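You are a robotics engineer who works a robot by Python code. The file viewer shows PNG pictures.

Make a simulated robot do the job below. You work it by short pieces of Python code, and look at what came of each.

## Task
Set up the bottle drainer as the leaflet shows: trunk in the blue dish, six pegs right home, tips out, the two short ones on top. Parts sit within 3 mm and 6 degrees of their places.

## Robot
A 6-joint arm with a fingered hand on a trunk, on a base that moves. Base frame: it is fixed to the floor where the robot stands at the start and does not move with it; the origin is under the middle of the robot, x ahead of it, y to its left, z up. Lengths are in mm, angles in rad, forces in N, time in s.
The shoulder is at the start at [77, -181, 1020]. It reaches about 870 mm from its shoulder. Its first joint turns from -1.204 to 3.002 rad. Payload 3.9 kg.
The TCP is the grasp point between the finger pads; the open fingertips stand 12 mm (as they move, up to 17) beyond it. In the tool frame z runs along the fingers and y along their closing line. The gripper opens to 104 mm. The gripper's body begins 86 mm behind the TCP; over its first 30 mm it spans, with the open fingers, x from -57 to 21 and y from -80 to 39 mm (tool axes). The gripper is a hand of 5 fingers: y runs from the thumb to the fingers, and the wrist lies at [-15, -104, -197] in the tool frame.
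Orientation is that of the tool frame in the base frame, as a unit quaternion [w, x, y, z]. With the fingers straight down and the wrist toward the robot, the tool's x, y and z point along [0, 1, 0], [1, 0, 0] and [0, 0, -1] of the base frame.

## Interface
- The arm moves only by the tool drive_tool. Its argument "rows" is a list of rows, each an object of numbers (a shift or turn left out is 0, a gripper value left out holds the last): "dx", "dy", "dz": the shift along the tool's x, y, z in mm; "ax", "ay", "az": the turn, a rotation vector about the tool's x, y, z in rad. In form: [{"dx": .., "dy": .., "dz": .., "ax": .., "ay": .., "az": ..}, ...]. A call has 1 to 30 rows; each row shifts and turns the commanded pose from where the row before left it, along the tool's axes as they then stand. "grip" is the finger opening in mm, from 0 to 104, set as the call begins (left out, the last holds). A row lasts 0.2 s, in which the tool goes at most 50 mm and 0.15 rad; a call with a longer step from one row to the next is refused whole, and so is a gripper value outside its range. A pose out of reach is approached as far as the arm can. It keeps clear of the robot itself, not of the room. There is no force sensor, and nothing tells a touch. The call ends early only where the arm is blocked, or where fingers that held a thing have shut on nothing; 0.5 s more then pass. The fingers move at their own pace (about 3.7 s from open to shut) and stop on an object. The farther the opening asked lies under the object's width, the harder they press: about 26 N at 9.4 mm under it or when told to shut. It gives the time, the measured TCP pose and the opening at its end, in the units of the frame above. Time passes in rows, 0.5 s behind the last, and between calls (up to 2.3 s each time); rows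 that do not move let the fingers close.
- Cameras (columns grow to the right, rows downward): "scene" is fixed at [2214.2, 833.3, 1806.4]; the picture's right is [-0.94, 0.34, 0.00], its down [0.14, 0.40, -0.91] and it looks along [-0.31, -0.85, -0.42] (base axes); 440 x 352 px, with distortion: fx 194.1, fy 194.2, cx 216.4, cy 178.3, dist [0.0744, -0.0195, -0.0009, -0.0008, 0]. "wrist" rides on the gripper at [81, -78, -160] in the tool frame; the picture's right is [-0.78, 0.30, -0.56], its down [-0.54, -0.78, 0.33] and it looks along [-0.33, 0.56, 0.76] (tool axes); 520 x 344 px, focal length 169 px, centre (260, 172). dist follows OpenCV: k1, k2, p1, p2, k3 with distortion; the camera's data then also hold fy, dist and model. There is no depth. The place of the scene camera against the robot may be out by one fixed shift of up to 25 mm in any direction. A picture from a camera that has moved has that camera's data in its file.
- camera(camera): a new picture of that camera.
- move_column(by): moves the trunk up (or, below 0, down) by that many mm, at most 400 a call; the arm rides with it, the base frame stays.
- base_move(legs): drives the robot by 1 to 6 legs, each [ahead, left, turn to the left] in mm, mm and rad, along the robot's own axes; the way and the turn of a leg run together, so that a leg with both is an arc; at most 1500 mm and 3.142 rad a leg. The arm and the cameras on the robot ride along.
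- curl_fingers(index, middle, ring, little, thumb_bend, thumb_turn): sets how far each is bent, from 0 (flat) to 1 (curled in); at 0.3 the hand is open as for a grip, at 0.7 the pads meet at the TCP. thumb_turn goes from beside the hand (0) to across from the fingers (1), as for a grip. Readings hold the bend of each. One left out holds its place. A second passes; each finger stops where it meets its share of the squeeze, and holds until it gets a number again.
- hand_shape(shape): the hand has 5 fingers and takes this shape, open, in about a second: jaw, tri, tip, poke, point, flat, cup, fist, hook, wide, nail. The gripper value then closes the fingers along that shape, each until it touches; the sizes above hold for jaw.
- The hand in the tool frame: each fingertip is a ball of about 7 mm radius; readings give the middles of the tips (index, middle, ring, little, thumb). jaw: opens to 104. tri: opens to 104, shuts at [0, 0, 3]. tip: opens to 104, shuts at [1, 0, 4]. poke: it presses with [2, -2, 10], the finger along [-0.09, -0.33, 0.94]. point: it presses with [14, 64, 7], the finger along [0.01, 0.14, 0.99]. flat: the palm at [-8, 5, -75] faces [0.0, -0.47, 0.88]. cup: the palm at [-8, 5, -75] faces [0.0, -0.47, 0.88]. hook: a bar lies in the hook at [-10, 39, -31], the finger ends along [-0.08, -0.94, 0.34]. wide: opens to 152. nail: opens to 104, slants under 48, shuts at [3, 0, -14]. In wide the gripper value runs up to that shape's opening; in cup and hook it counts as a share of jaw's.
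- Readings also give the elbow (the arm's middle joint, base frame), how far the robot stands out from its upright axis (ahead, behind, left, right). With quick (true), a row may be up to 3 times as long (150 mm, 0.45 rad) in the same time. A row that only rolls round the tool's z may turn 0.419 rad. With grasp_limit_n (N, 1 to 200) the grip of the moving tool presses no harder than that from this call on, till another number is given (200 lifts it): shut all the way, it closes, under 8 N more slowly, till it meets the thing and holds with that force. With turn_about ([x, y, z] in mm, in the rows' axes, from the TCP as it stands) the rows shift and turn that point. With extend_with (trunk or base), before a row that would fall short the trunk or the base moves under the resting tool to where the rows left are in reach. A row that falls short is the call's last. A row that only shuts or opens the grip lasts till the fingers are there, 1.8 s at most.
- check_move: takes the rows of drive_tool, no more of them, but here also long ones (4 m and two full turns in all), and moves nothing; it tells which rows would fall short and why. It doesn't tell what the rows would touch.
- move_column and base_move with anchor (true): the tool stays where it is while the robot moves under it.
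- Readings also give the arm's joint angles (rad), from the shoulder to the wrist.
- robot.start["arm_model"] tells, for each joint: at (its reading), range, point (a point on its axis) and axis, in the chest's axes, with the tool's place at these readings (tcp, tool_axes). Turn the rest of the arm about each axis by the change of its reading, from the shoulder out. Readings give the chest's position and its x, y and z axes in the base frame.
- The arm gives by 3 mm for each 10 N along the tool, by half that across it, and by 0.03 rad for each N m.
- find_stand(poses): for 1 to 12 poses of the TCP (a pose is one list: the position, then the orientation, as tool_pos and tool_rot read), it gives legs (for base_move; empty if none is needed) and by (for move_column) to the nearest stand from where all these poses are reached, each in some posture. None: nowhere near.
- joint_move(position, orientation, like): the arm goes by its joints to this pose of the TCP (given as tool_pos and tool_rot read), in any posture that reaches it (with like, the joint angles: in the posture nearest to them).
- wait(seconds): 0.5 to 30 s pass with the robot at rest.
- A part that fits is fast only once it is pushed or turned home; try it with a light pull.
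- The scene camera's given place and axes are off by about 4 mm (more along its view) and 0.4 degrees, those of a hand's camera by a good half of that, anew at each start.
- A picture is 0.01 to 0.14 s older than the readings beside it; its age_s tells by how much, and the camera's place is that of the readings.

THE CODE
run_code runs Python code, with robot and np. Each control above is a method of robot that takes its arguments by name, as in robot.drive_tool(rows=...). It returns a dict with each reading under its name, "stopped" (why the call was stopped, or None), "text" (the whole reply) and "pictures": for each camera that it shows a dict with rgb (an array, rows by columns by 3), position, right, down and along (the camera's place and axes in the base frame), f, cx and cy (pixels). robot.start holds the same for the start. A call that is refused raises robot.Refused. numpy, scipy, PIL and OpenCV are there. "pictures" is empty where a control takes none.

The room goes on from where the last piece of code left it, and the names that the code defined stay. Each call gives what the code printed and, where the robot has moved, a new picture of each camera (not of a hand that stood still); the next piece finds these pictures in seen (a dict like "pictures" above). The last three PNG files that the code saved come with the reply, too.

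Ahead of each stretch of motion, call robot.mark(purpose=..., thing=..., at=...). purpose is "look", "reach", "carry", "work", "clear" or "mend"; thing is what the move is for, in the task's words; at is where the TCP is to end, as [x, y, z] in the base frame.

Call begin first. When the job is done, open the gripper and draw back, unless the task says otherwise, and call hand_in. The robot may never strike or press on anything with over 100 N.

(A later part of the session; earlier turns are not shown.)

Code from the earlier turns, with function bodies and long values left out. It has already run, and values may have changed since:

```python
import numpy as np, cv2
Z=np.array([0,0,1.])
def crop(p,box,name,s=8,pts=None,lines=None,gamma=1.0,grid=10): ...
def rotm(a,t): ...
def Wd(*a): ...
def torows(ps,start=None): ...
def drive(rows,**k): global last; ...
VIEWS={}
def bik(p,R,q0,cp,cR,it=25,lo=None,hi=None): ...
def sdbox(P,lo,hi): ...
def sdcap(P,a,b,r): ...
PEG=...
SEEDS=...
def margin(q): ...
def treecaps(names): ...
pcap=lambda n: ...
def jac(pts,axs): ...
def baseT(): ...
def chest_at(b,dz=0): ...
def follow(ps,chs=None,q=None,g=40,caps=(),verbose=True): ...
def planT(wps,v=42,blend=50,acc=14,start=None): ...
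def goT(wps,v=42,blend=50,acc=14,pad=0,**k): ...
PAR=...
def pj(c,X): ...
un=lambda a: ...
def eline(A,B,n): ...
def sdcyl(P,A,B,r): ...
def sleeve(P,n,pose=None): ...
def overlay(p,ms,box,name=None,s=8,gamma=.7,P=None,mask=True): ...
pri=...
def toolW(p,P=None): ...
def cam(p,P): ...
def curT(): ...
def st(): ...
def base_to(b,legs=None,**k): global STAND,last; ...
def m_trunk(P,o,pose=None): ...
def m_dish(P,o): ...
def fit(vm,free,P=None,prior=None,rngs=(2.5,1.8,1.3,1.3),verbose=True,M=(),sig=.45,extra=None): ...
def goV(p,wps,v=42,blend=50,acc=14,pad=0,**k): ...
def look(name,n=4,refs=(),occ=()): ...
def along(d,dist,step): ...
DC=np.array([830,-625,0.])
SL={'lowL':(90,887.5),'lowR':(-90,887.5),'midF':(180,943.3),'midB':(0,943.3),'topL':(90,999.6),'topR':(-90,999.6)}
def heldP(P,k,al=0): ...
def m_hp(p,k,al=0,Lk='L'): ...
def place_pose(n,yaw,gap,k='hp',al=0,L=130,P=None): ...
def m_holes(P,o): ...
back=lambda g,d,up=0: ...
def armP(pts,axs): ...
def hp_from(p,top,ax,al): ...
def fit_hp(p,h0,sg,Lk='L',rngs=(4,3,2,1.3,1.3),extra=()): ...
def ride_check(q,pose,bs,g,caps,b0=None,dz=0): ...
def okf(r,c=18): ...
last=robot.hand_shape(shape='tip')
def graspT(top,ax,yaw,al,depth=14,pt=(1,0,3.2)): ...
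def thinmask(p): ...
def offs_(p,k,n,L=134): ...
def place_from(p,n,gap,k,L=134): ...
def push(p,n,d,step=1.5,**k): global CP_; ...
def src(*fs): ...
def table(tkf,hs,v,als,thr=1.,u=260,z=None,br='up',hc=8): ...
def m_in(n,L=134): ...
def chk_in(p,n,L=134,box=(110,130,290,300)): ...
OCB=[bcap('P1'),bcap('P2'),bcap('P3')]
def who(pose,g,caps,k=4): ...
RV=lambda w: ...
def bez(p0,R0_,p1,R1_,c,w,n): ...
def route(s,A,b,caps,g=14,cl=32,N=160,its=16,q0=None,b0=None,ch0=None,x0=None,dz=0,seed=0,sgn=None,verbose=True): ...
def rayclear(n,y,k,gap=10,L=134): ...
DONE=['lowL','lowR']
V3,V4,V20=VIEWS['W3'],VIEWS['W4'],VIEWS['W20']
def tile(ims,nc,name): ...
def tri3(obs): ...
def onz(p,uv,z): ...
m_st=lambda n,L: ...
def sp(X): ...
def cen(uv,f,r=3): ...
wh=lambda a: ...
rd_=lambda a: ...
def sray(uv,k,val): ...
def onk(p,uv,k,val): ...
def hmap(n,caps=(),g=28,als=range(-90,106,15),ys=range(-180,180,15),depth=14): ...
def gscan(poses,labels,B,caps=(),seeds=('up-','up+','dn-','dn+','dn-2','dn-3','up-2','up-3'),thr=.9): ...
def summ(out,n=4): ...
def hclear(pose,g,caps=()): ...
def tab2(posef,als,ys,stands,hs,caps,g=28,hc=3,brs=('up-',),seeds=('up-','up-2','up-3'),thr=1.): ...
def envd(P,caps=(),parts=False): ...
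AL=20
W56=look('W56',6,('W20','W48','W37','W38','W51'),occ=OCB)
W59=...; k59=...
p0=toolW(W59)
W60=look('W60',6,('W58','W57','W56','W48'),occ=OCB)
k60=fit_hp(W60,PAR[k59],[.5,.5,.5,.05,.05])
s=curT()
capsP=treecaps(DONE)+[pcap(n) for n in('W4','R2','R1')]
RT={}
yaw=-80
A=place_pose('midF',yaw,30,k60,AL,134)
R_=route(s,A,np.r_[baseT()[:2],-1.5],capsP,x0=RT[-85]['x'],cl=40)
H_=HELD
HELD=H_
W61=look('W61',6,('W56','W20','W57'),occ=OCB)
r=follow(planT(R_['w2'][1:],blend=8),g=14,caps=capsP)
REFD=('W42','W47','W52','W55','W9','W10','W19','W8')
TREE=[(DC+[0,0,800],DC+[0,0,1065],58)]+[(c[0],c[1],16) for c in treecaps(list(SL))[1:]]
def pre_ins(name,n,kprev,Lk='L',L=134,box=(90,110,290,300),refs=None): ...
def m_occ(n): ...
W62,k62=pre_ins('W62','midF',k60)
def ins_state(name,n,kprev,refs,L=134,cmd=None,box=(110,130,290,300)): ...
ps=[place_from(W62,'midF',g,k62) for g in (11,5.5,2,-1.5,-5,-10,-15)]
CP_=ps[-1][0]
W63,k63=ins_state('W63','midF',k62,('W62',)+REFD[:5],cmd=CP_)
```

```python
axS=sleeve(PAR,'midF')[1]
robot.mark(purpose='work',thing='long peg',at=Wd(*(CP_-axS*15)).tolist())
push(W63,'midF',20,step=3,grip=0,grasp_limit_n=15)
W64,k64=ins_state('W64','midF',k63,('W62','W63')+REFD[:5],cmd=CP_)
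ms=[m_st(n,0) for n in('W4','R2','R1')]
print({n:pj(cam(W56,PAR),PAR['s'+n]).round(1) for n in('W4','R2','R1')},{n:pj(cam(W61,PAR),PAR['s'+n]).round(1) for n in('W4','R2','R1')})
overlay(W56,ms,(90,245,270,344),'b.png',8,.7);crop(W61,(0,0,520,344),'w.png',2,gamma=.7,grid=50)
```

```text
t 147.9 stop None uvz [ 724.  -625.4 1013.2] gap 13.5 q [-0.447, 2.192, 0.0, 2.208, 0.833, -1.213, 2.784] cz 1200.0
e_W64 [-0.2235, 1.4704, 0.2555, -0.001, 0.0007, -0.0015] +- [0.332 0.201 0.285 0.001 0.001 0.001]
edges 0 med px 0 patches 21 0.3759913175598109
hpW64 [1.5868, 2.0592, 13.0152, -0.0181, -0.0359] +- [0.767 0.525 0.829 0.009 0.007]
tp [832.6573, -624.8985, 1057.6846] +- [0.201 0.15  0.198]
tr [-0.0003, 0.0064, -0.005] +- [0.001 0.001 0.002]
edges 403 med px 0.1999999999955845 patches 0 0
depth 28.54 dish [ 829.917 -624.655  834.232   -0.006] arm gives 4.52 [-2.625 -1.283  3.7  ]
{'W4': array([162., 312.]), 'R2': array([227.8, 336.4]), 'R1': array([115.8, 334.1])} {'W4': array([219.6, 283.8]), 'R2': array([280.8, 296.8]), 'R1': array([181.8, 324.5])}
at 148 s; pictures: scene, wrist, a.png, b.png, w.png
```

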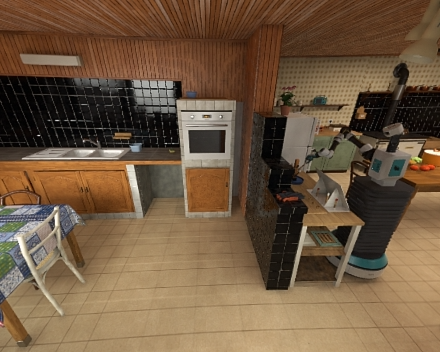

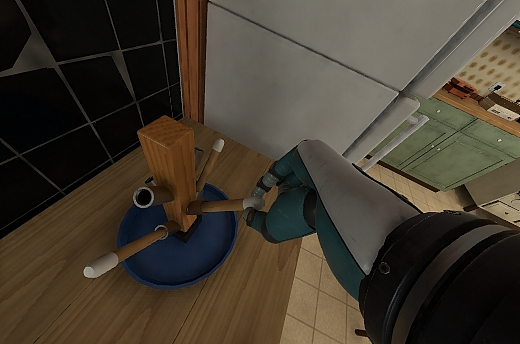

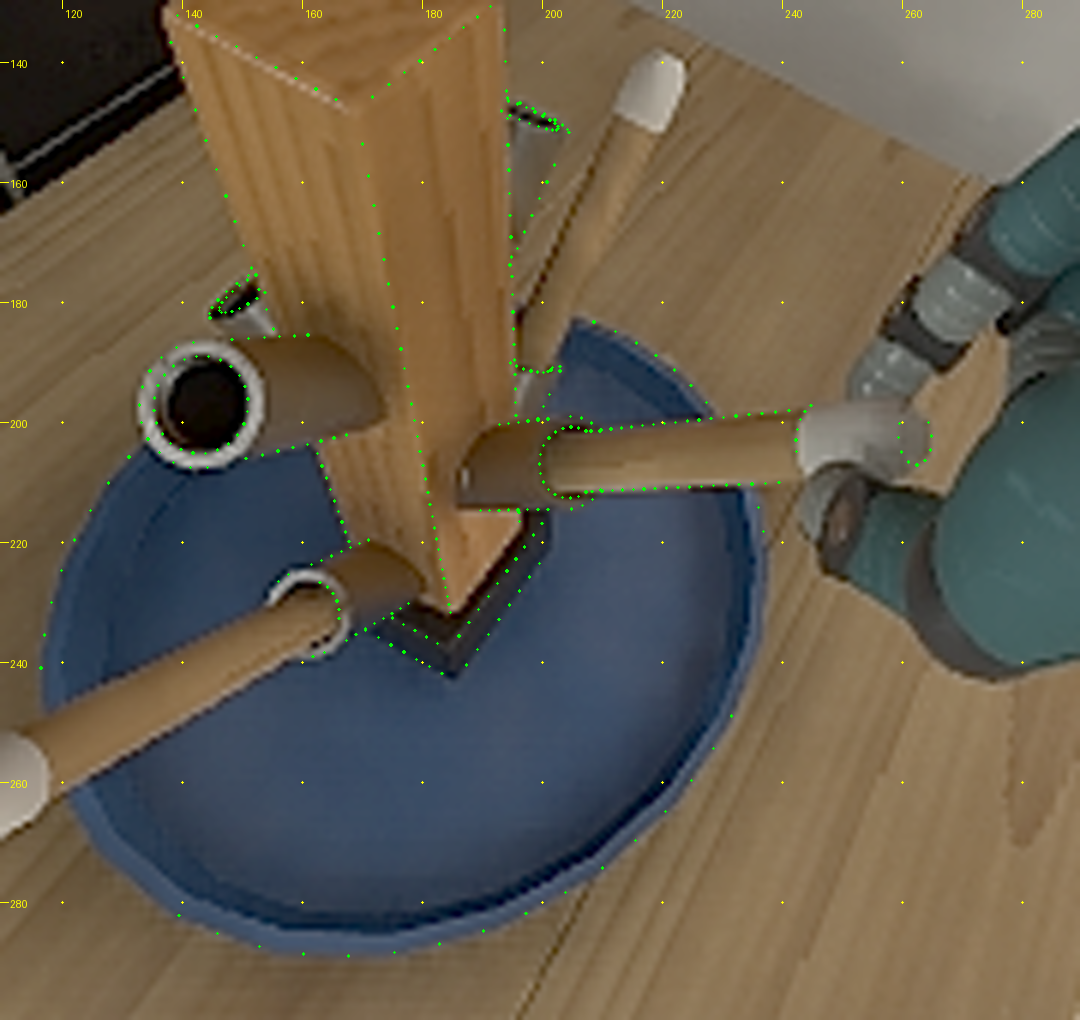

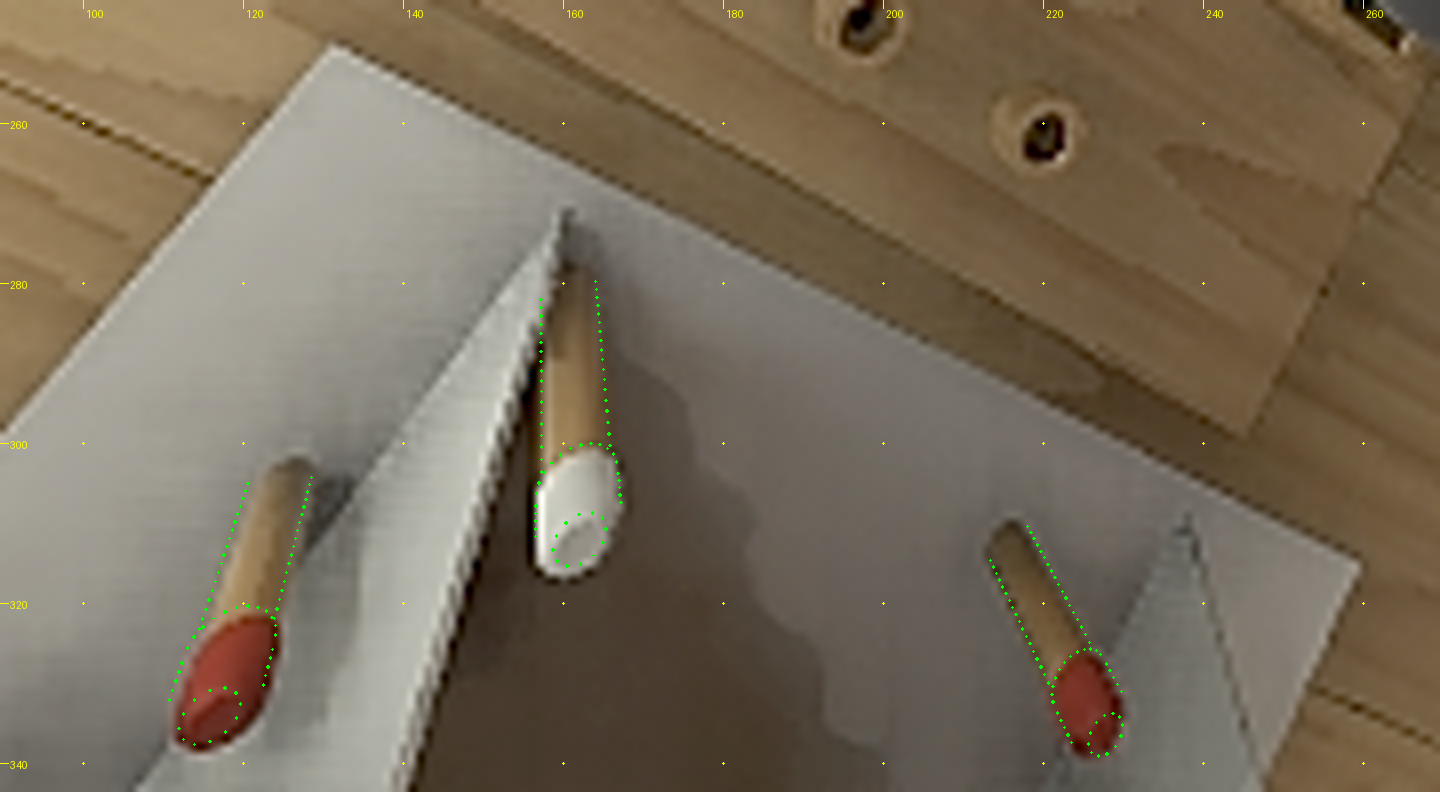

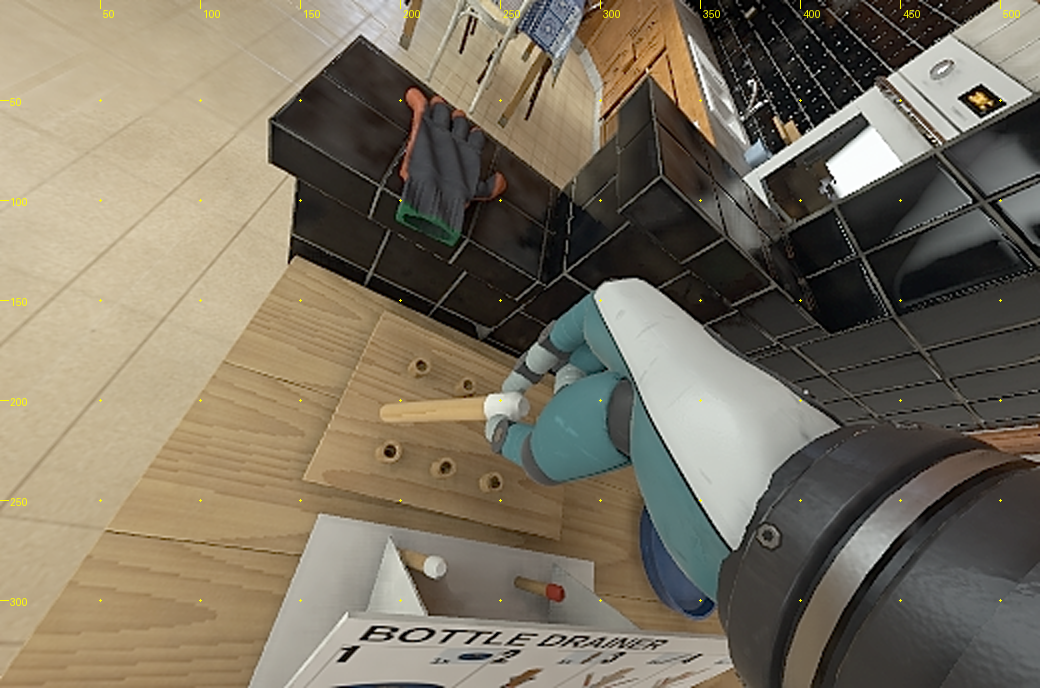

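```python
PAR['ls']=np.array([580.,13,.0103,np.arctan2(.507,.862),303,425,5,-1,193,88,340,184,61/200.,1.5,784.5])
def lfr(P):
    s=P['ls'];R=rotm(Z,s[2]);return np.array([s[0],s[1],784.]),R,R@[np.sin(s[3]),0,np.cos(s[3])],R@[np.cos(s[3]),0,-np.sin(s[3])]
def m_leaf(P,o):
    s=P['ls'];O_,R,e,n=lfr(P);V=R[:,1];Uu=R[:,0];E=[];zf=s[14]-784
    for t in(s[6],s[7]):
        C=[O_+n*t,O_+n*t+e*s[4],O_+n*t+e*s[4]-V*s[5],O_+n*t-V*s[5]];E+=[eline(C[i],C[i+1],40) for i in range(3)]
    C=[O_+Z*zf,O_+Z*zf+Uu*s[8],O_+Z*zf+Uu*s[8]-V*s[5],O_+Z*zf-V*s[5]];E+=[eline(C[i],C[i+1],30) for i in range(3)]
    occ=[lambda X:sdbox(np.stack([(X-O_)@e,(X-O_)@V,(X-O_)@n],-1),(0,-s[5],s[7]),(s[4],0,s[6]))]
    for v in s[9:11]:
        for t in(-s[13],s[13]):
            b=O_-V*(v+t);E+=[eline(b+Uu*s[11],b+Uu*(s[11]-195*s[12])+Z*195,25),eline(b+Uu*s[11]+Z*zf,b+Uu*10+Z*zf,20)]
        occ.append(lambda X,v=v:np.max([((X-O_)@Uu-s[11]+s[12]*(X[...,2]-784)),(X-O_)@n*-1,np.abs((X-O_)@V+v)-s[13]-.2],0)*1.2)
    return E,occ
VS=[V20,V3,V4,W56,W61]
for v in(W56,W61): thinmask(v)
for n in('W4','R2','R1'): pri['s'+n]=5.
pri['ls']=[4,3,.01,.02,5,4,2,2,4,3,3,4,.03,.5,1]
ms=[m_st(n,0) for n in('W4','R2','R1')]+[m_leaf]
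fit([(v,ms) for v in VS],['sW4','sR2','sR1','ls','e_W56','e_W61'],M=W56['M']+W61['M'],rngs=(3,2,1.5,1.3,1.3))
overlay(W56,ms,(40,245,270,344),'a.png',6,.7);overlay(W61,ms,(110,245,370,344),'b.png',6,.7);overlay(V4,ms,(0,150,220,344),'c.png',6,.7)
```

```text
sW4 [747.0485, -86.8496, 920.0646] +- [0.069 0.086 0.328]
sR2 [736.4654, -263.762, 880.4214] +- [0.132 0.224 0.523]
sR1 [683.4718, -54.2574, 884.9556] +- [0.639 0.333 1.364]
ls [579.1711, 9.3072, 0.0112, 0.5284, 306.9433, 421.0018, 3.5202, -0.5082, 193.7935, 84.4379, 336.3531, 184.446, 0.2961, 1.4317, 784.7671] +- [1.358 0.139 0.    0.002 0.84  0.297 1.163 1.155 1.359 0.131 0.259 1.384 0.003 0.077 0.36 ]
e_W56 [0.4056, -1.0222, 0.4568, 0.0, 0.0011, -0.0005] +- [0.356 0.301 0.225 0.001 0.001 0.   ]
e_W61 [-1.5143, -1.3018, -0.65, 0.0017, -0.0009, -0.0017] +- [0.186 0.262 0.241 0.001 0.001 0.   ]
edges 1362 med px 0.16717179147583208 patches 39 0.4429557391290431
at 148 s; pictures: a.png, b.png, c.png
```

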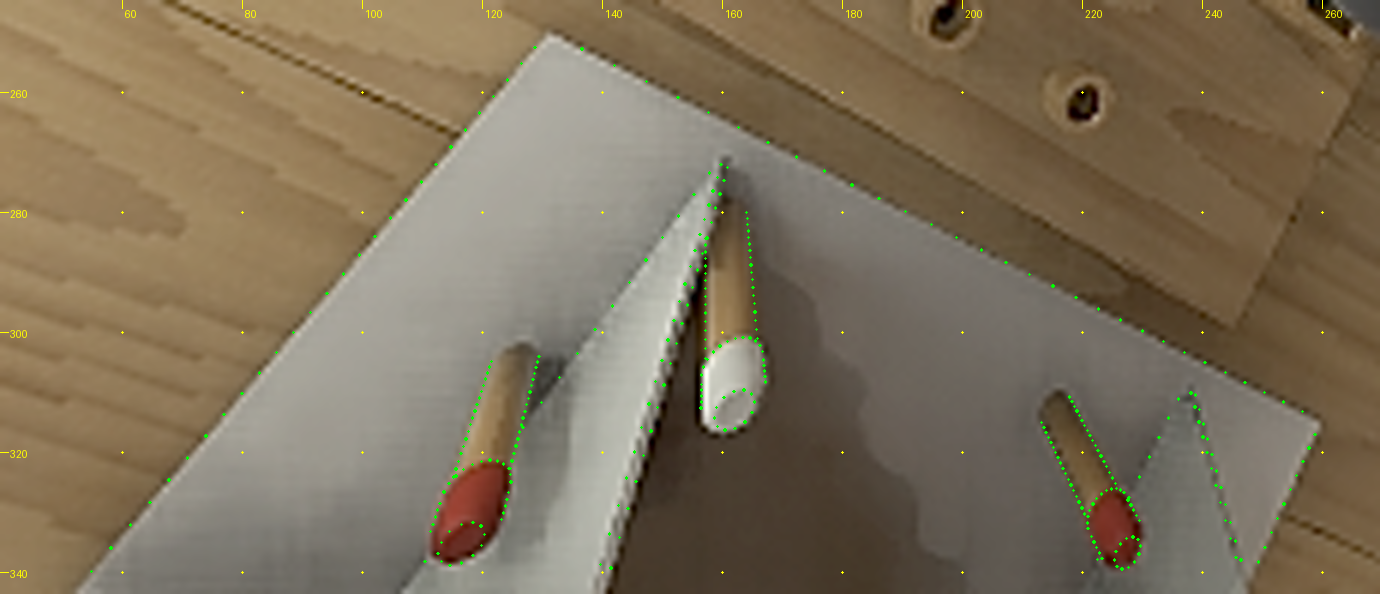

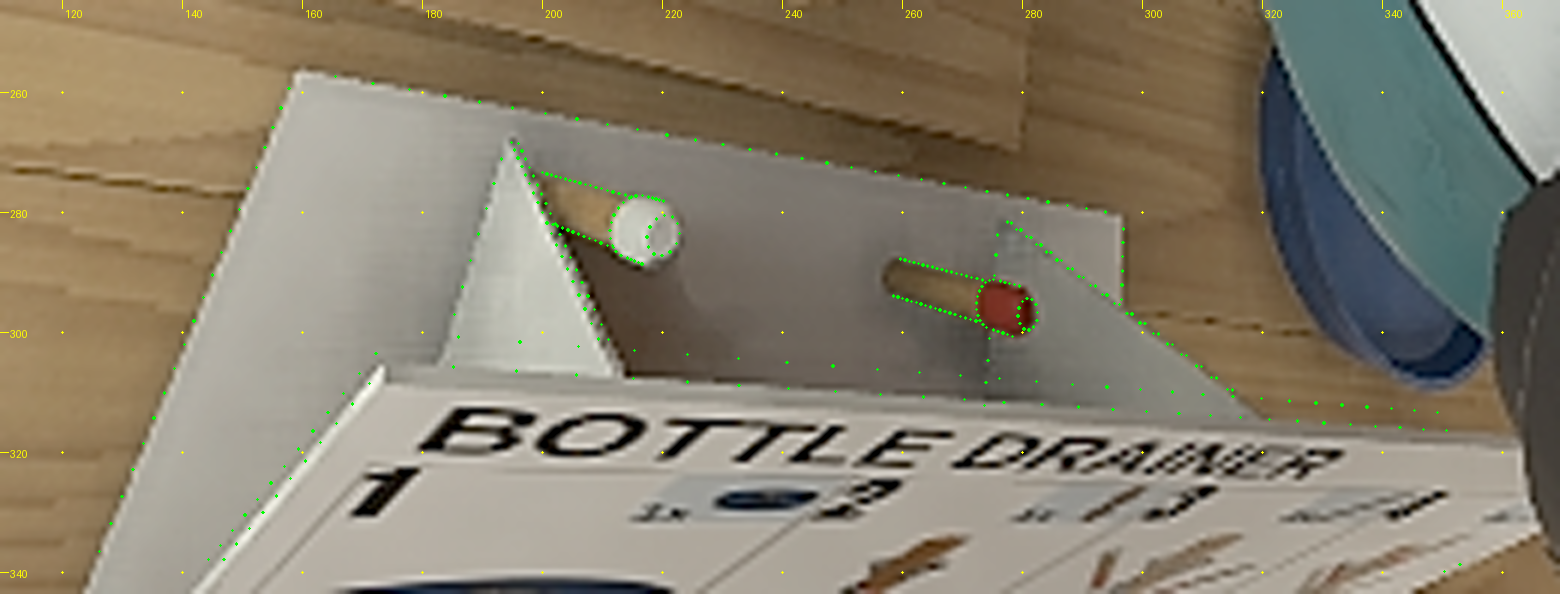

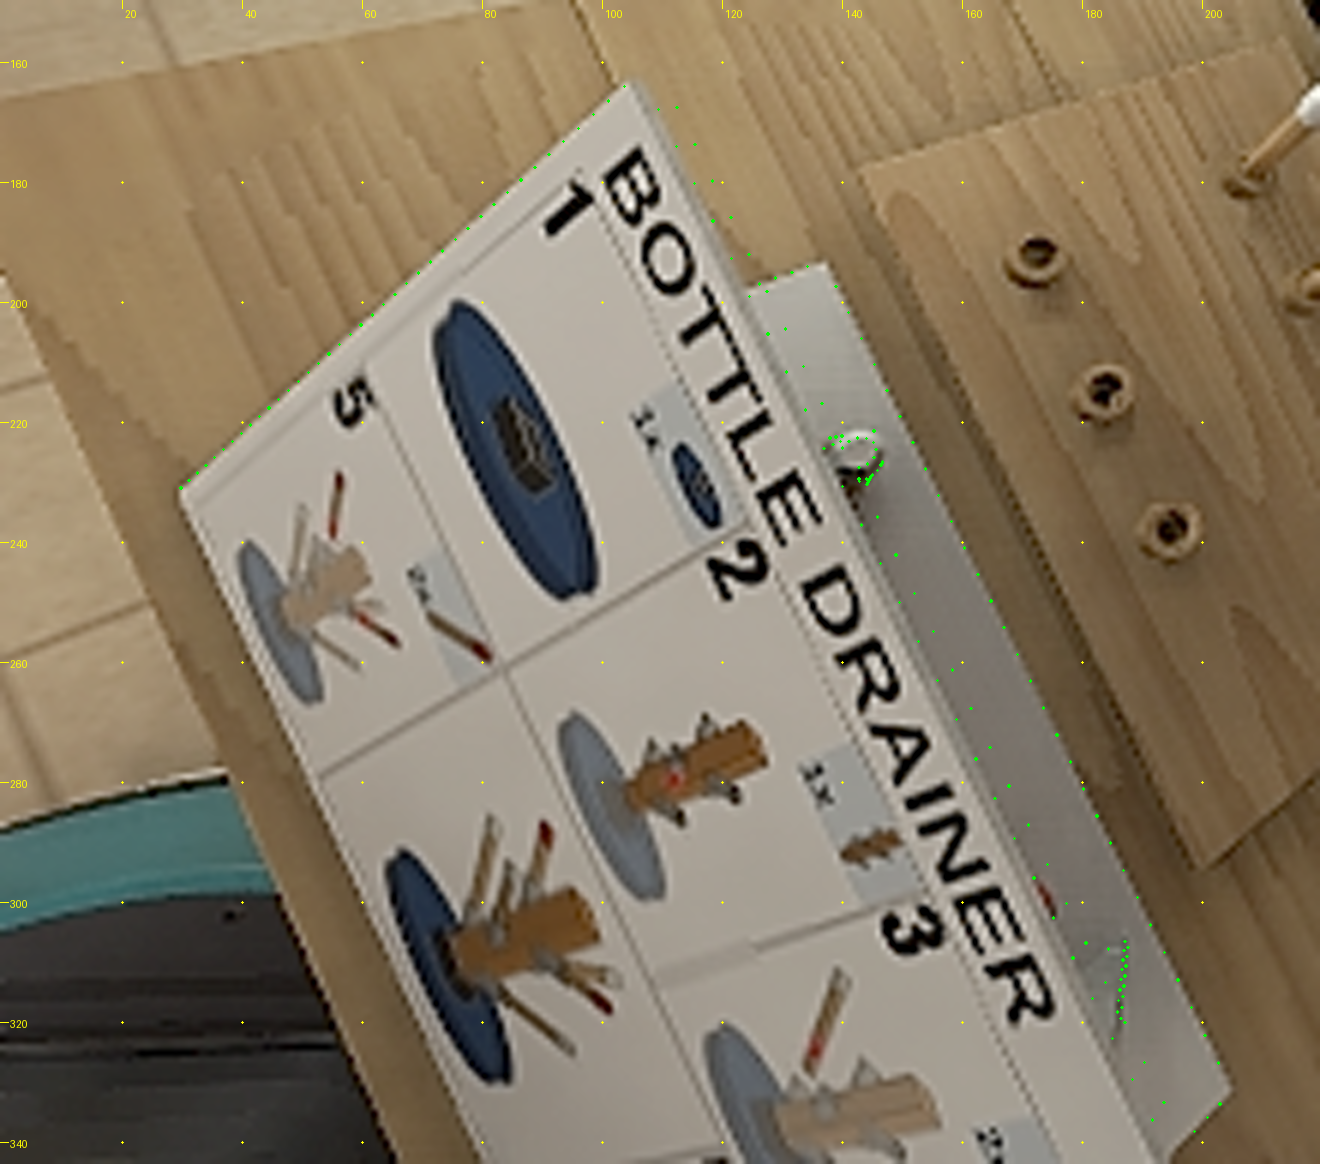

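```python
print(tri3([(W61,(173.2,305.5)),(V4,(105.8,163))]),tri3([(W61,(173.8,308.3)),(V4,(104.2,163.6))]))
PAR['ls'][[4,6,7]]=[303,1.5,-1];PAR['sR1'][2]=881;pri['sR1']=[5,5,.3];pri['ls']=[4,3,.01,.02,5,4,2,2,4,3,3,4,.03,.5,1]
fit([(v,ms) for v in VS+[VIEWS['W2'],VIEWS['W1']]],['sW4','sR2','sR1','ls','e_W56','e_W61'],M=W56['M']+W61['M'],rngs=(2,1.5,1.3,1.3))
overlay(W61,ms,(110,245,370,344),'b.png',6,.7);overlay(V4,ms,(0,150,220,344),'c.png',5,.7)
```

```text
(array([ 732.439,   10.699, 1045.576]), [array([-0.,  0.]), array([ 0., -0.])]) (array([ 730.564,    9.719, 1047.003]), [array([-0.1,  0.2]), array([0.1, 0. ])])
sW4 [747.1053, -86.8963, 920.2077] +- [0.066 0.083 0.319]
sR2 [736.6105, -263.8173, 880.7342] +- [0.109 0.204 0.498]
sR1 [681.4443, -55.4202, 880.9985] +- [0.272 0.198 0.299]
ls [579.8792, 8.9108, 0.0111, 0.5241, 303.2122, 419.8147, 2.014, -1.0053, 193.1347, 84.1138, 335.7467, 183.9751, 0.296, 1.4143, 785.5125] +- [1.336 0.119 0.    0.001 0.69  0.166 1.149 1.148 1.338 0.115 0.236 1.359 0.003 0.074 0.332]
e_W56 [0.4013, -1.0564, 0.5184, -0.0002, 0.001, -0.0003] +- [0.352 0.294 0.221 0.001 0.001 0.   ]
e_W61 [-0.9573, -0.9364, -0.4913, 0.0003, 0.0007, -0.0015] +- [0.143 0.196 0.23  0.001 0.001 0.   ]
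edges 1841 med px 0.16854252562820027 patches 39 0.4228784755882099
at 148 s; pictures: b.png, c.png
```

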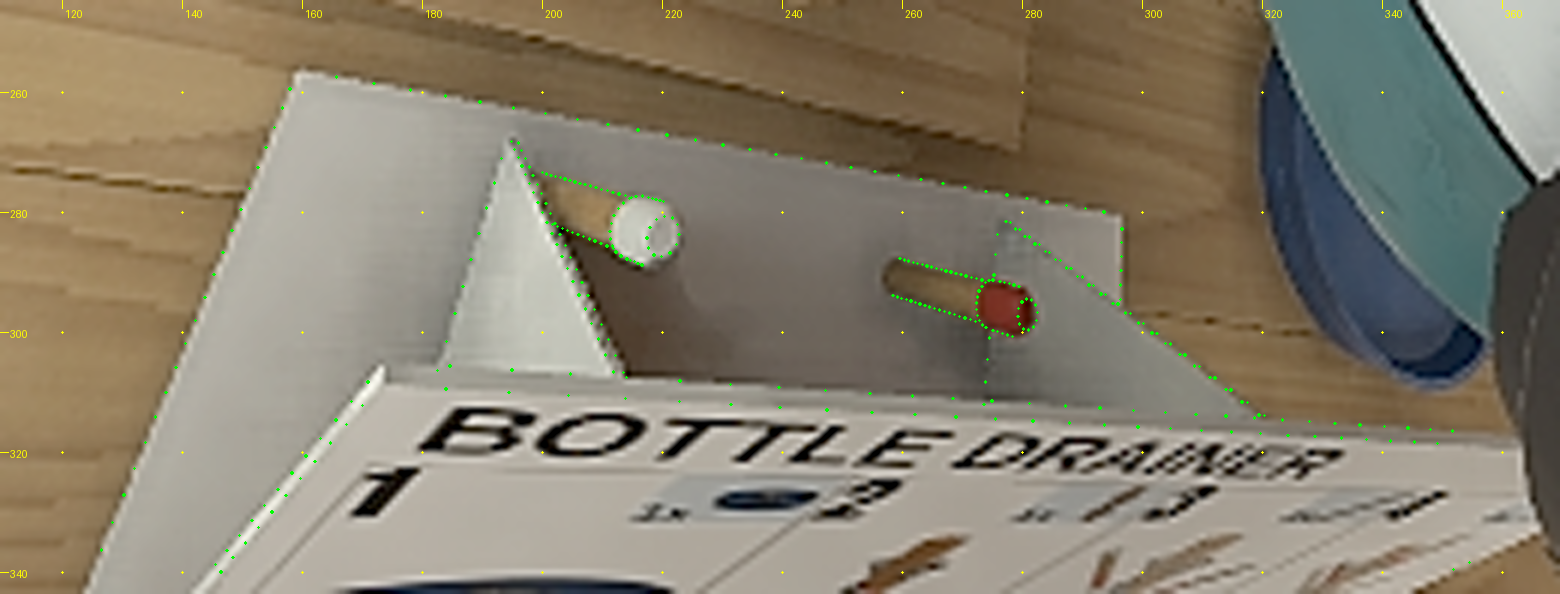

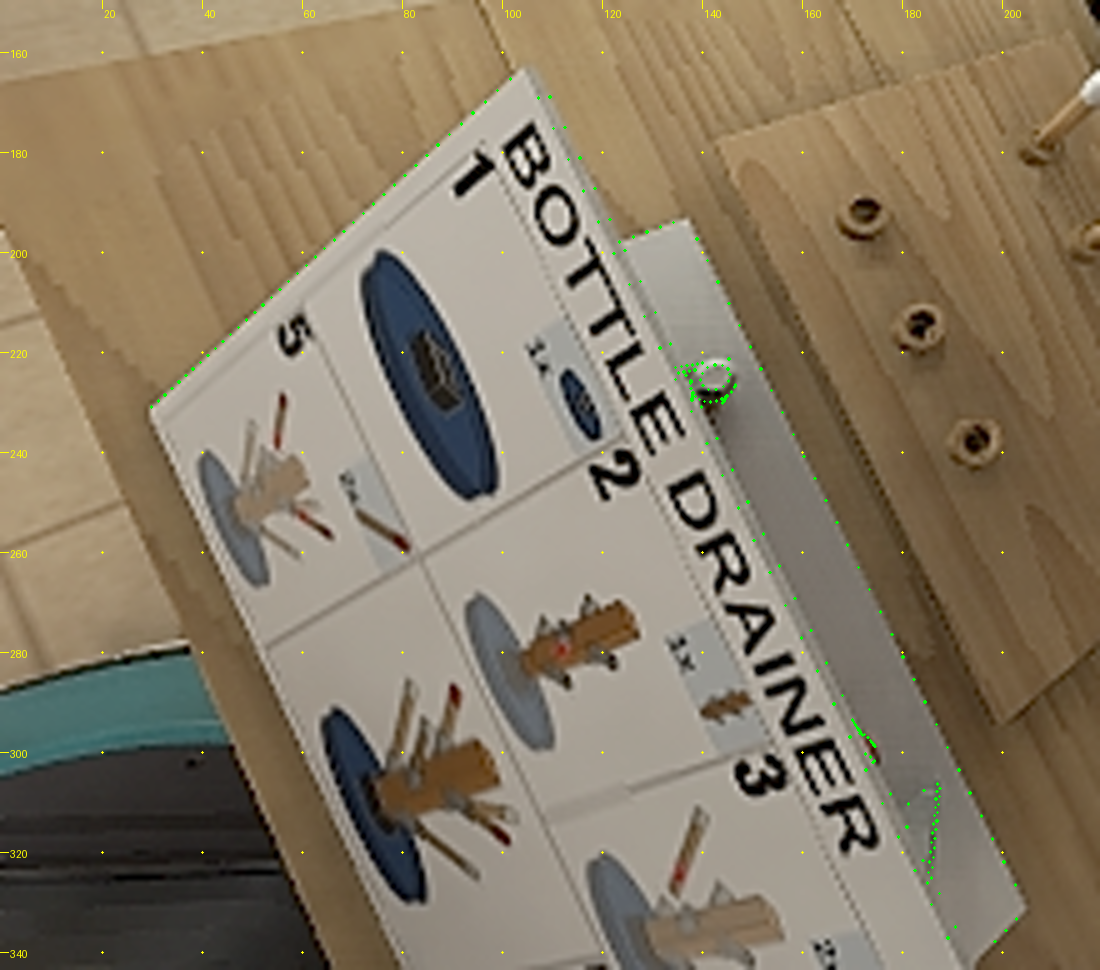

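```python
for n in('W4','R2','R1'): PEG[n]=tuple(PAR['s'+n])
def envd(P,caps=(),parts=False):
    s=PAR['ls'];O_,R,e,n=lfr(PAR);Q=(P-O_)@R;L=np.stack([(P-O_)@e,Q[...,1],(P-O_)@n],-1)
    d={'leaf':sdbox(L,(0,-s[5]-1,s[7]),(s[4],1,s[6])),'table':sdbox(P,(567,-965,740),(1080,172,783)),'foot':sdbox(Q,(0,-s[5],-2),(s[8],0,2)),'wall':sdbox(P,(1072,-1500,0),(1300,-400,1500)),'wall2':sdbox(P,(1065,-420,0),(1300,-100,1170)),'wall1':sdbox(P,(1062,-110,0),(1300,200,990)),'fridge':sdbox(P,(440,-1700,0),(1100,-968,1500)),'board':sdbox(P,(795,-310,780),(1040,45,795)),'hold':sdbox(P,(835,-290,780),(995,-15,818)),'glove':sdbox(P,(1050,-110,950),(1300,150,1040))}
    gn=un([1,0,s[12]]);cs=lambda a,b:np.hypot(np.maximum(a,0),np.maximum(b,0))+np.minimum(np.maximum(a,b),0)
    for k,v in(('g1',s[9]),('g2',s[10])): d[k]=cs(np.maximum((Q-[s[11],0,0])@gn,-L[...,2]),np.abs(Q[...,1]+v)-1.5)
    d['dish']=cs(np.hypot(P[...,0]-830,P[...,1]+625)-110,P[...,2]-817)
    for i,c in enumerate(caps): d['c%d'%i]=sdcap(P,*c)
    return d if parts else np.min(list(d.values()),0)
DONE=['lowL','lowR','midF'];HELD=None
p0=toolW(W64);out1=(p0[0]+axS*32-p0[1][:,2]*10,p0[1]);caps=[pcap(n) for n in('W4','R2','R1')]+treecaps(DONE);who(out1,34,caps)
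q1=follow(planT([out1],start=p0),g=34,caps=treecaps([]))['q'];RT={}
def pick_opts(n,als,ys,hs,preF,postF,caps,g=30,uv=None,dz=0,k=8):
    res=[]
    for al in als:
      for y in ys:
        G=graspT(PAR['s'+n],Z*1.,y,al);ps=[G,preF(G),postF(G)];hc=min(hclear(x,g,caps) for x in ps)
        for h in hs:
            b=np.r_[baseT()[:2] if uv is None else uv,h];q,e,pts,axs=bik(np.array([x[0] for x in ps]),np.array([x[1] for x in ps]),SEEDS['up-4'],*chest_at(b,dz),25)
            if e.max()>.005: continue
            P,r=armP(pts,axs);ca=(envd(P,caps)-r).min();res.append((min(ca/25,margin(q).min()/.12,jac(pts,axs).min()/.1),al,y,h,hc,ca,margin(q).min(),jac(pts,axs).min(),q[0]))
    res.sort(key=lambda x:-min(x[0],x[4]/8))
    for x in res[:k]: print(np.round(x[:8],2),x[8].round(2))
    return res
_=pick_opts('W4',(45,50,55),range(-125,-84,5),range(60,80,1),lambda G:back(G,40),lambda G:(G[0]+[50,-10,40],G[1]),caps[1:])
```

```text
[(26, 'c6', [1.0, 24.0, 3.0]), (98, 'c3', [1.0, 24.0, 3.0]), (119, 'c9', [1.0, 24.0, 3.0]), (122, 'c8', [0.0, -24.0, 3.0])]
{'err': 0.0, 'marg': 0.224, 'sig': 0.242, 'arm': 165.508, 'hand': 79.665, 'dq': 0.098} q [-0.28  2.05  0.    2.29  0.85 -1.36  2.64]
[   1.84   45.   -100.     69.     14.22   57.18    0.22    0.24] [-0.83  2.19  0.    1.54  2.64 -1.6   2.44]
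[   1.72   45.   -105.     69.     15.84   52.1     0.21    0.21] [-0.79  2.13  0.    1.53  2.66 -1.61  2.5 ]
[   1.71   45.   -100.     70.     14.22   56.46    0.21    0.21] [-0.79  2.13  0.    1.56  2.6  -1.61  2.48]
[   1.68   45.   -110.     69.     17.42   47.86    0.2     0.17] [-0.75  2.07  0.    1.53  2.66 -1.62  2.58]
[   1.61   45.   -105.     70.     15.84   51.28    0.19    0.18] [-0.74  2.07  0.    1.55  2.61 -1.63  2.55]
[  1.73  45.   -95.    68.    12.56  63.73   0.21   0.27] [-0.88  2.28  0.    1.54  2.65 -1.58  2.36]
[  1.96  45.   -95.    69.    12.56  63.14   0.24   0.26] [-0.85  2.23  0.    1.55  2.62 -1.59  2.39]
[  1.84  45.   -95.    70.    12.56  62.5    0.22   0.24] [-0.81  2.18  0.    1.57  2.58 -1.6   2.42]
at 148 s; pictures: none, as the robot has not moved
```

```python
robot.mark(purpose='clear',thing='long peg',at=Wd(*out1[0]).tolist())
drive(along(p0[1].T@axS,5,3)+[{'dx':0.}]*1,grip=32,grasp_limit_n=8)
W65=look('W65',6,('W62','W63','W52','W42','W9'),occ=TREE);chk_in(W65,'midF')
AL=46;yaw=-102;G=graspT(PAR['sW4'],Z*1.,yaw,AL);A=back(G,42);who(G,32,caps[1:]);who(A,32,caps)
R_=route(out1,A,np.r_[baseT()[:2],69.5],caps,g=32,q0=q1,x0=[0,0,120],cl=38,its=22)
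follow(planT([G,(G[0]+[0,0,12],G[1]),(G[0]+[50,-10,40],G[1])],start=A,v=10,blend=1),chest_at(R_['b']),R_['q'],g=32,caps=caps[1:]);
```

```text
t 149.0 stop None uvz [ 722.9 -624.3 1013.3] gap 32.6 q [-0.433, 2.178, 0.0, 2.22, 0.831, -1.225, 2.773] cz 1199.0
e_W65 [-0.0987, 0.9303, 0.4672, -0.0002, 0.0021, 0.0007] +- [0.331 0.199 0.295 0.001 0.001 0.001]
edges 0 med px 0 patches 21 0.4021007396472178
inmidF [29.0696, 0.0145, -0.0357] +- [1.762 0.013 0.015]
tp [830.9915, -624.8416, 1057.5138] +- [0.196 0.151 0.2  ]
tr [0.0003, -0.0006, -0.0051] +- [0.001 0.001 0.002]
edges 463 med px 0.1810333548221689 patches 0 0
[(15, 'g1', [-0.0, -23.0, 3.0]), (34, 'leaf', [-45.0, 14.0, -36.0]), (61, 'c1', [-0.0, -23.0, 3.0]), (92, 'glove', [83.0, -81.0, -164.0])]
[(28, 'c0', [-0.0, -23.0, 3.0]), (45, 'leaf', [-45.0, 14.0, -36.0]), (51, 'g1', [-0.0, -23.0, 3.0]), (62, 'glove', [83.0, -81.0, -164.0])]
cost 708 pen 0.0 ride at [ 625. -637. 1059.]
{'err': 0.0, 'marg': 0.218, 'sig': 0.244, 'arm': 190.69, 'hand': 27.054, 'dq': 0.181} q [-0.21  2.32  0.    2.08  1.78 -1.37  2.54]
8 rows
{'err': 0.0, 'marg': 0.245, 'sig': 0.215, 'arm': 63.956, 'hand': 27.524, 'dq': 0.087} q [-0.73  2.1   0.    1.46  2.59 -1.75  2.46]
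13 rows
{'err': 0.0, 'marg': 0.201, 'sig': 0.212, 'arm': 51.328, 'hand': 16.75, 'dq': 0.038} q [-0.75  2.11  0.    1.37  2.6  -1.81  2.4 ]
at 149 s; pictures: scene, wrist, a.png
```

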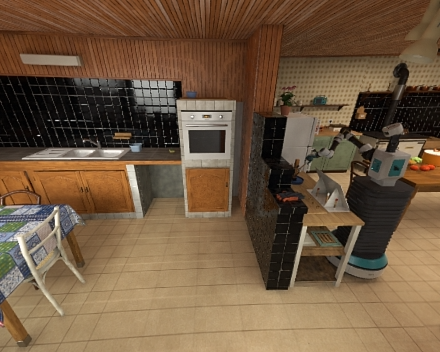

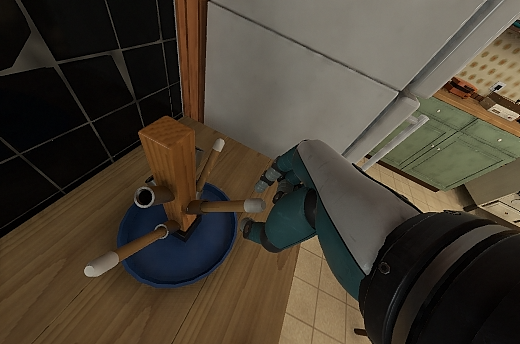

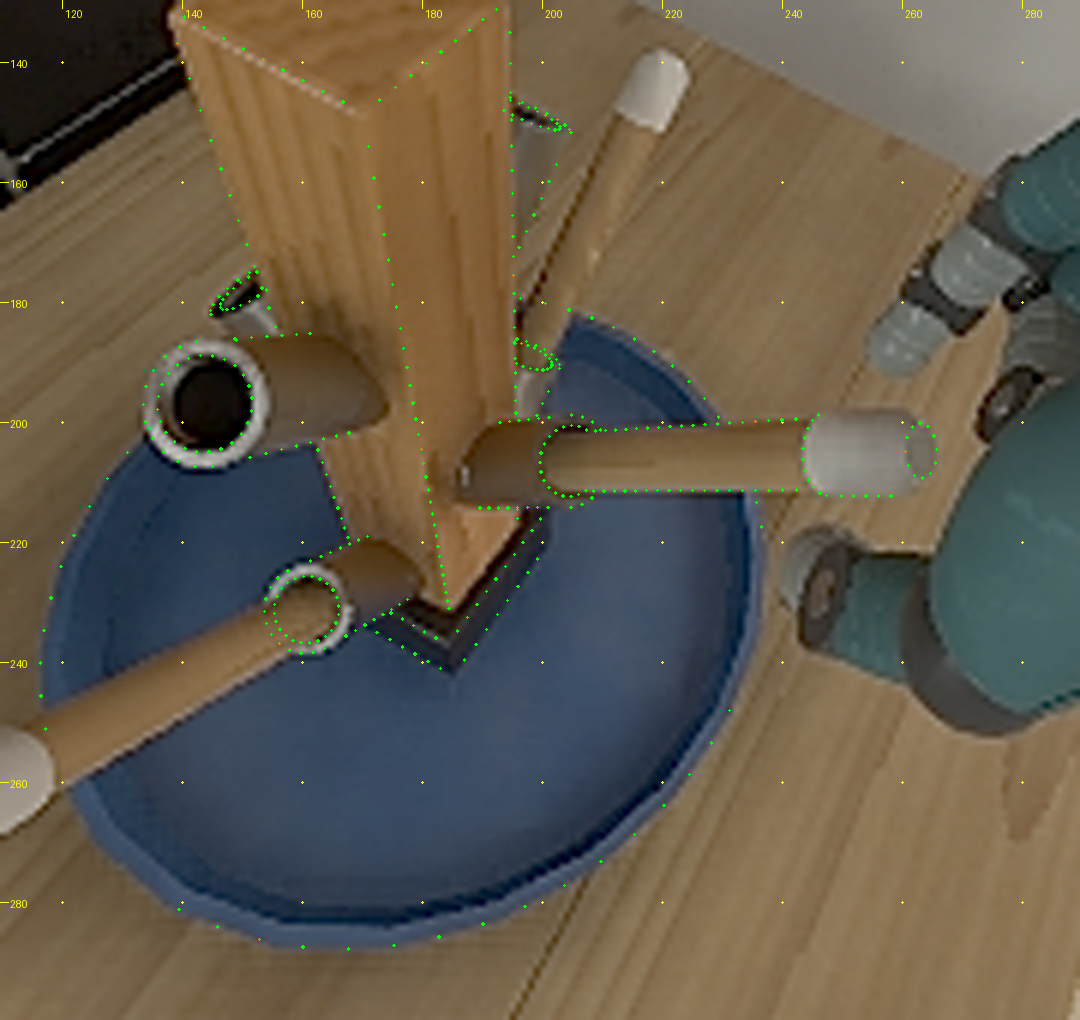

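```python
print([x[0].round().tolist() for x in R_['w2'][::2]])
assert R_['pen']<3
print('ride',ride_check(follow(planT(R_['w1'],blend=0,start=out1),q=q1,verbose=False)['q'],R_['w1'][-1],[baseT()+(R_['b']-baseT())*t for t in np.linspace(0,1,50)],32,caps))
goV(W65,[out1]+R_['w1'][1:],blend=10,v=40,acc=12)
robot.mark(purpose='reach',thing='long peg',at=Wd(*G[0]).tolist())
base_to(R_['b'])
OCL=[pcap(n) for n in('W4','R2','R1')]
W66=look('W66',6,('W56','W61','W20'),occ=OCL)
r=follow(planT(R_['w2'][1:],blend=8,v=15),g=32,caps=caps);assert okf(r,20)
goT(R_['w2'][1:],blend=8,v=36,acc=8)
W67=look('W67',6,('W56','W61','W20','W66'),occ=OCL);thinmask(W67);thinmask(W66)
msL=[m_st(n,0) for n in('W4','R2','R1')]+[m_leaf]
overlay(W67,msL,(0,0,400,344),'a.png',3,.7);overlay(W66,msL,(0,0,400,344),'b.png',3,.7)
```

```text
[[819.0, 22.0, 1049.0], [816.0, 1.0, 1028.0], [810.0, -20.0, 1007.0], [803.0, -41.0, 987.0], [794.0, -62.0, 967.0], [784.0, -83.0, 948.0]]
ride 40.96999049781786
t 151.4 stop None uvz [ 625.9 -638.5 1060.1] gap 34.1 q [-0.187, 2.307, 0.0, 2.091, 1.78, -1.391, 2.534] cz 1199.0
t 155.0 stop None uvz [ 814.9   37.8 1060.2] gap 34.1 q [-0.187, 2.307, 0.0, 2.091, 1.778, -1.391, 2.534] cz 1199.3
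base [ 254.6 -168.1   70.5]
e_W66 [-0.5415, 0.2103, -0.4316, -0.0001, -0.0008, -0.0004] +- [0.364 0.48  0.201 0.002 0.001 0.001]
edges 0 med px 0 patches 29 0.5145126143047238
{'err': 0.0, 'marg': 0.235, 'sig': 0.198, 'arm': 63.821, 'hand': 27.524, 'dq': 0.032} q [-0.71  2.06  0.    1.45  2.57 -1.77  2.47]
t 158.6 stop None uvz [777.4 -91.1 938.7] gap 34.1 q [-0.674, 2.047, 0.0, 1.471, 2.552, -1.778, 2.499] cz 1199.8
e_W67 [-0.9403, -0.1275, 1.1088, 0.0006, 0.0009, 0.0006] +- [0.792 0.547 0.659 0.002 0.002 0.002]
edges 0 med px 0 patches 3 0.22004166053691357
at 159 s; pictures: scene, wrist, a.png, b.png
```

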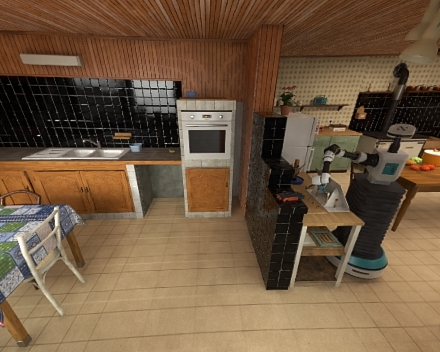

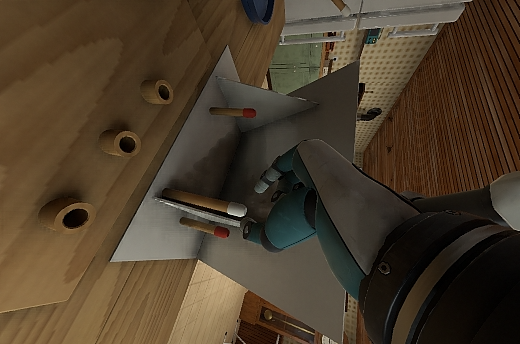

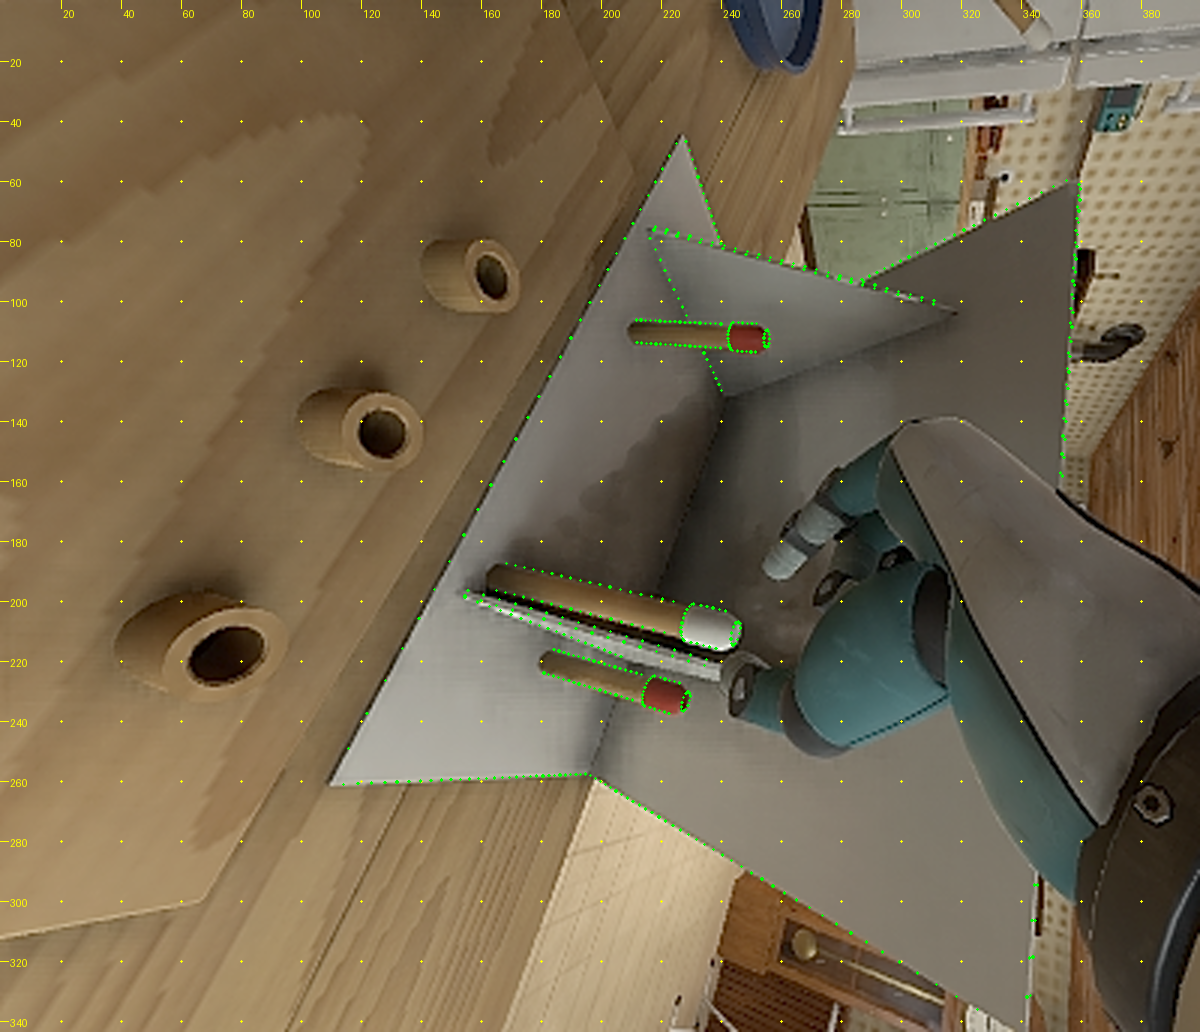

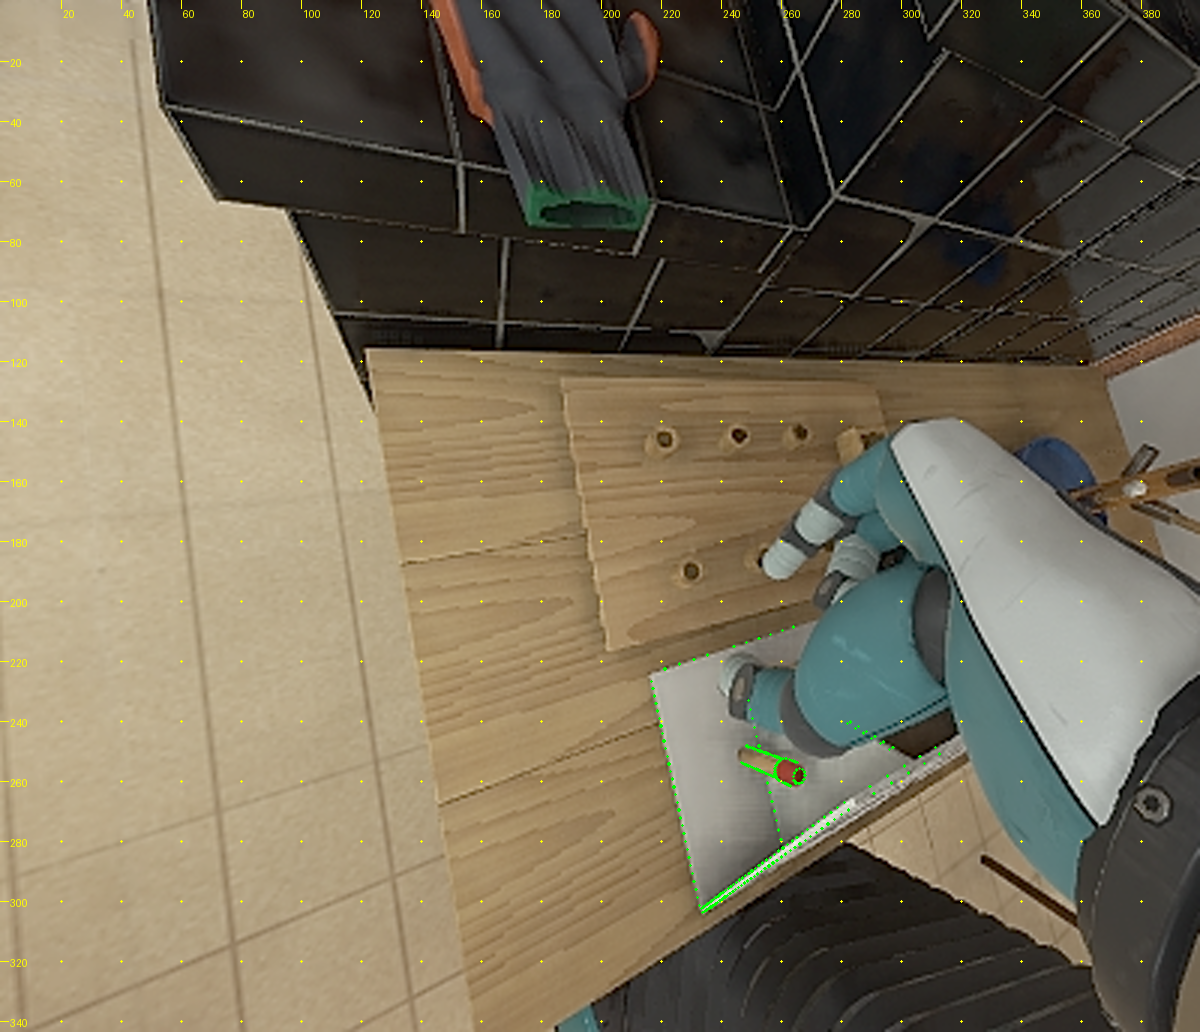

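```python
VS=[V20,V3,V4,W56,W61,W66,W67];pri['sR1']=5.
fit([(v,msL+([m_holes] if v in [W67] else [])) for v in VS] if False else [(v,msL+([m_holes] if v is W67 or v is W66 else [])) for v in VS],['sW4','sR2','sR1','ls','e_W66','e_W67'],M=W66['M']+W67['M'],rngs=(2,1.5,1.3,1.3))
print(hp_from(W67,PAR['sW4'],Z*1.,AL))
G=graspT(PAR['sW4'],Z*1.,yaw,AL,14,(.7,.3,3.4))
goV(W67,[G],v=14,acc=5)
W68=look('W68',6,('W67','W56','W66'),occ=OCL);thinmask(W68)
fit([(W68,msL+[m_holes])],['e_W68'],M=W68['M'],rngs=(3,2,1.3,1.3));print(hp_from(W68,PAR['sW4'],Z*1.,AL))
fit([(v,msL) for v in (V20,W56,W61,W67,W68)],['sW4'],rngs=(1.5,1.3));print(hp_from(W68,PAR['sW4'],Z*1.,AL))
overlay(W68,msL,(150,120,330,260),'a.png',6,.6)
```

```text
sW4 [747.115, -86.8682, 920.3146] +- [0.061 0.063 0.165]
sR2 [736.6348, -263.8702, 880.67] +- [0.098 0.161 0.263]
sR1 [681.3226, -55.4912, 880.5897] +- [0.193 0.11  0.267]
ls [579.638, 8.9583, 0.011, 0.525, 303.5448, 419.7632, 1.9608, -1.1837, 193.4416, 84.1184, 335.7466, 184.1232, 0.2956, 1.4895, 785.3888] +- [1.329 0.07  0.    0.001 0.677 0.172 1.147 1.147 1.331 0.084 0.189 1.346 0.002 0.056 0.159]
e_W66 [-0.457, 0.135, -0.3755, 0.0001, -0.0005, -0.0001] +- [0.192 0.351 0.156 0.001 0.001 0.001]
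e_W67 [-0.122, -0.2881, 1.3092, 0.0004, 0.0022, 0.0017] +- [0.108 0.071 0.135 0.    0.001 0.   ]
edges 2257 med px 0.15303466285848985 patches 32 0.41521074979678596
[-27.967   1.893 -17.312   0.     -0.001]
t 160.0 stop None uvz [750.7 -89.1 905.9] gap 34.1 q [-0.754, 2.08, 0.0, 1.552, 2.59, -1.642, 2.506] cz 1199.8
e_W68 [-0.9132, 0.0654, 1.6882, 0.0011, 0.0014, 0.0005] +- [0.871 0.63  0.612 0.002 0.002 0.002]
edges 0 med px 0 patches 2 0.07482160388352656
e_W68 [-1.3411, 1.3695, 2.1784, -0.0007, -0.0006, 0.0011] +- [0.072 0.048 0.079 0.    0.001 0.   ]
edges 550 med px 0.17229908335831964 patches 2 0.5813908938599993
[ 0.186 -0.433 14.62   0.001 -0.001]
sW4 [747.166, -86.8341, 920.3516] +- [0.072 0.053 0.113]
edges 1909 med px 0.0919388519864633 patches 0 0
[ 0.229 -0.477 14.657  0.001 -0.001]
at 160 s; pictures: scene, wrist, a.png
```

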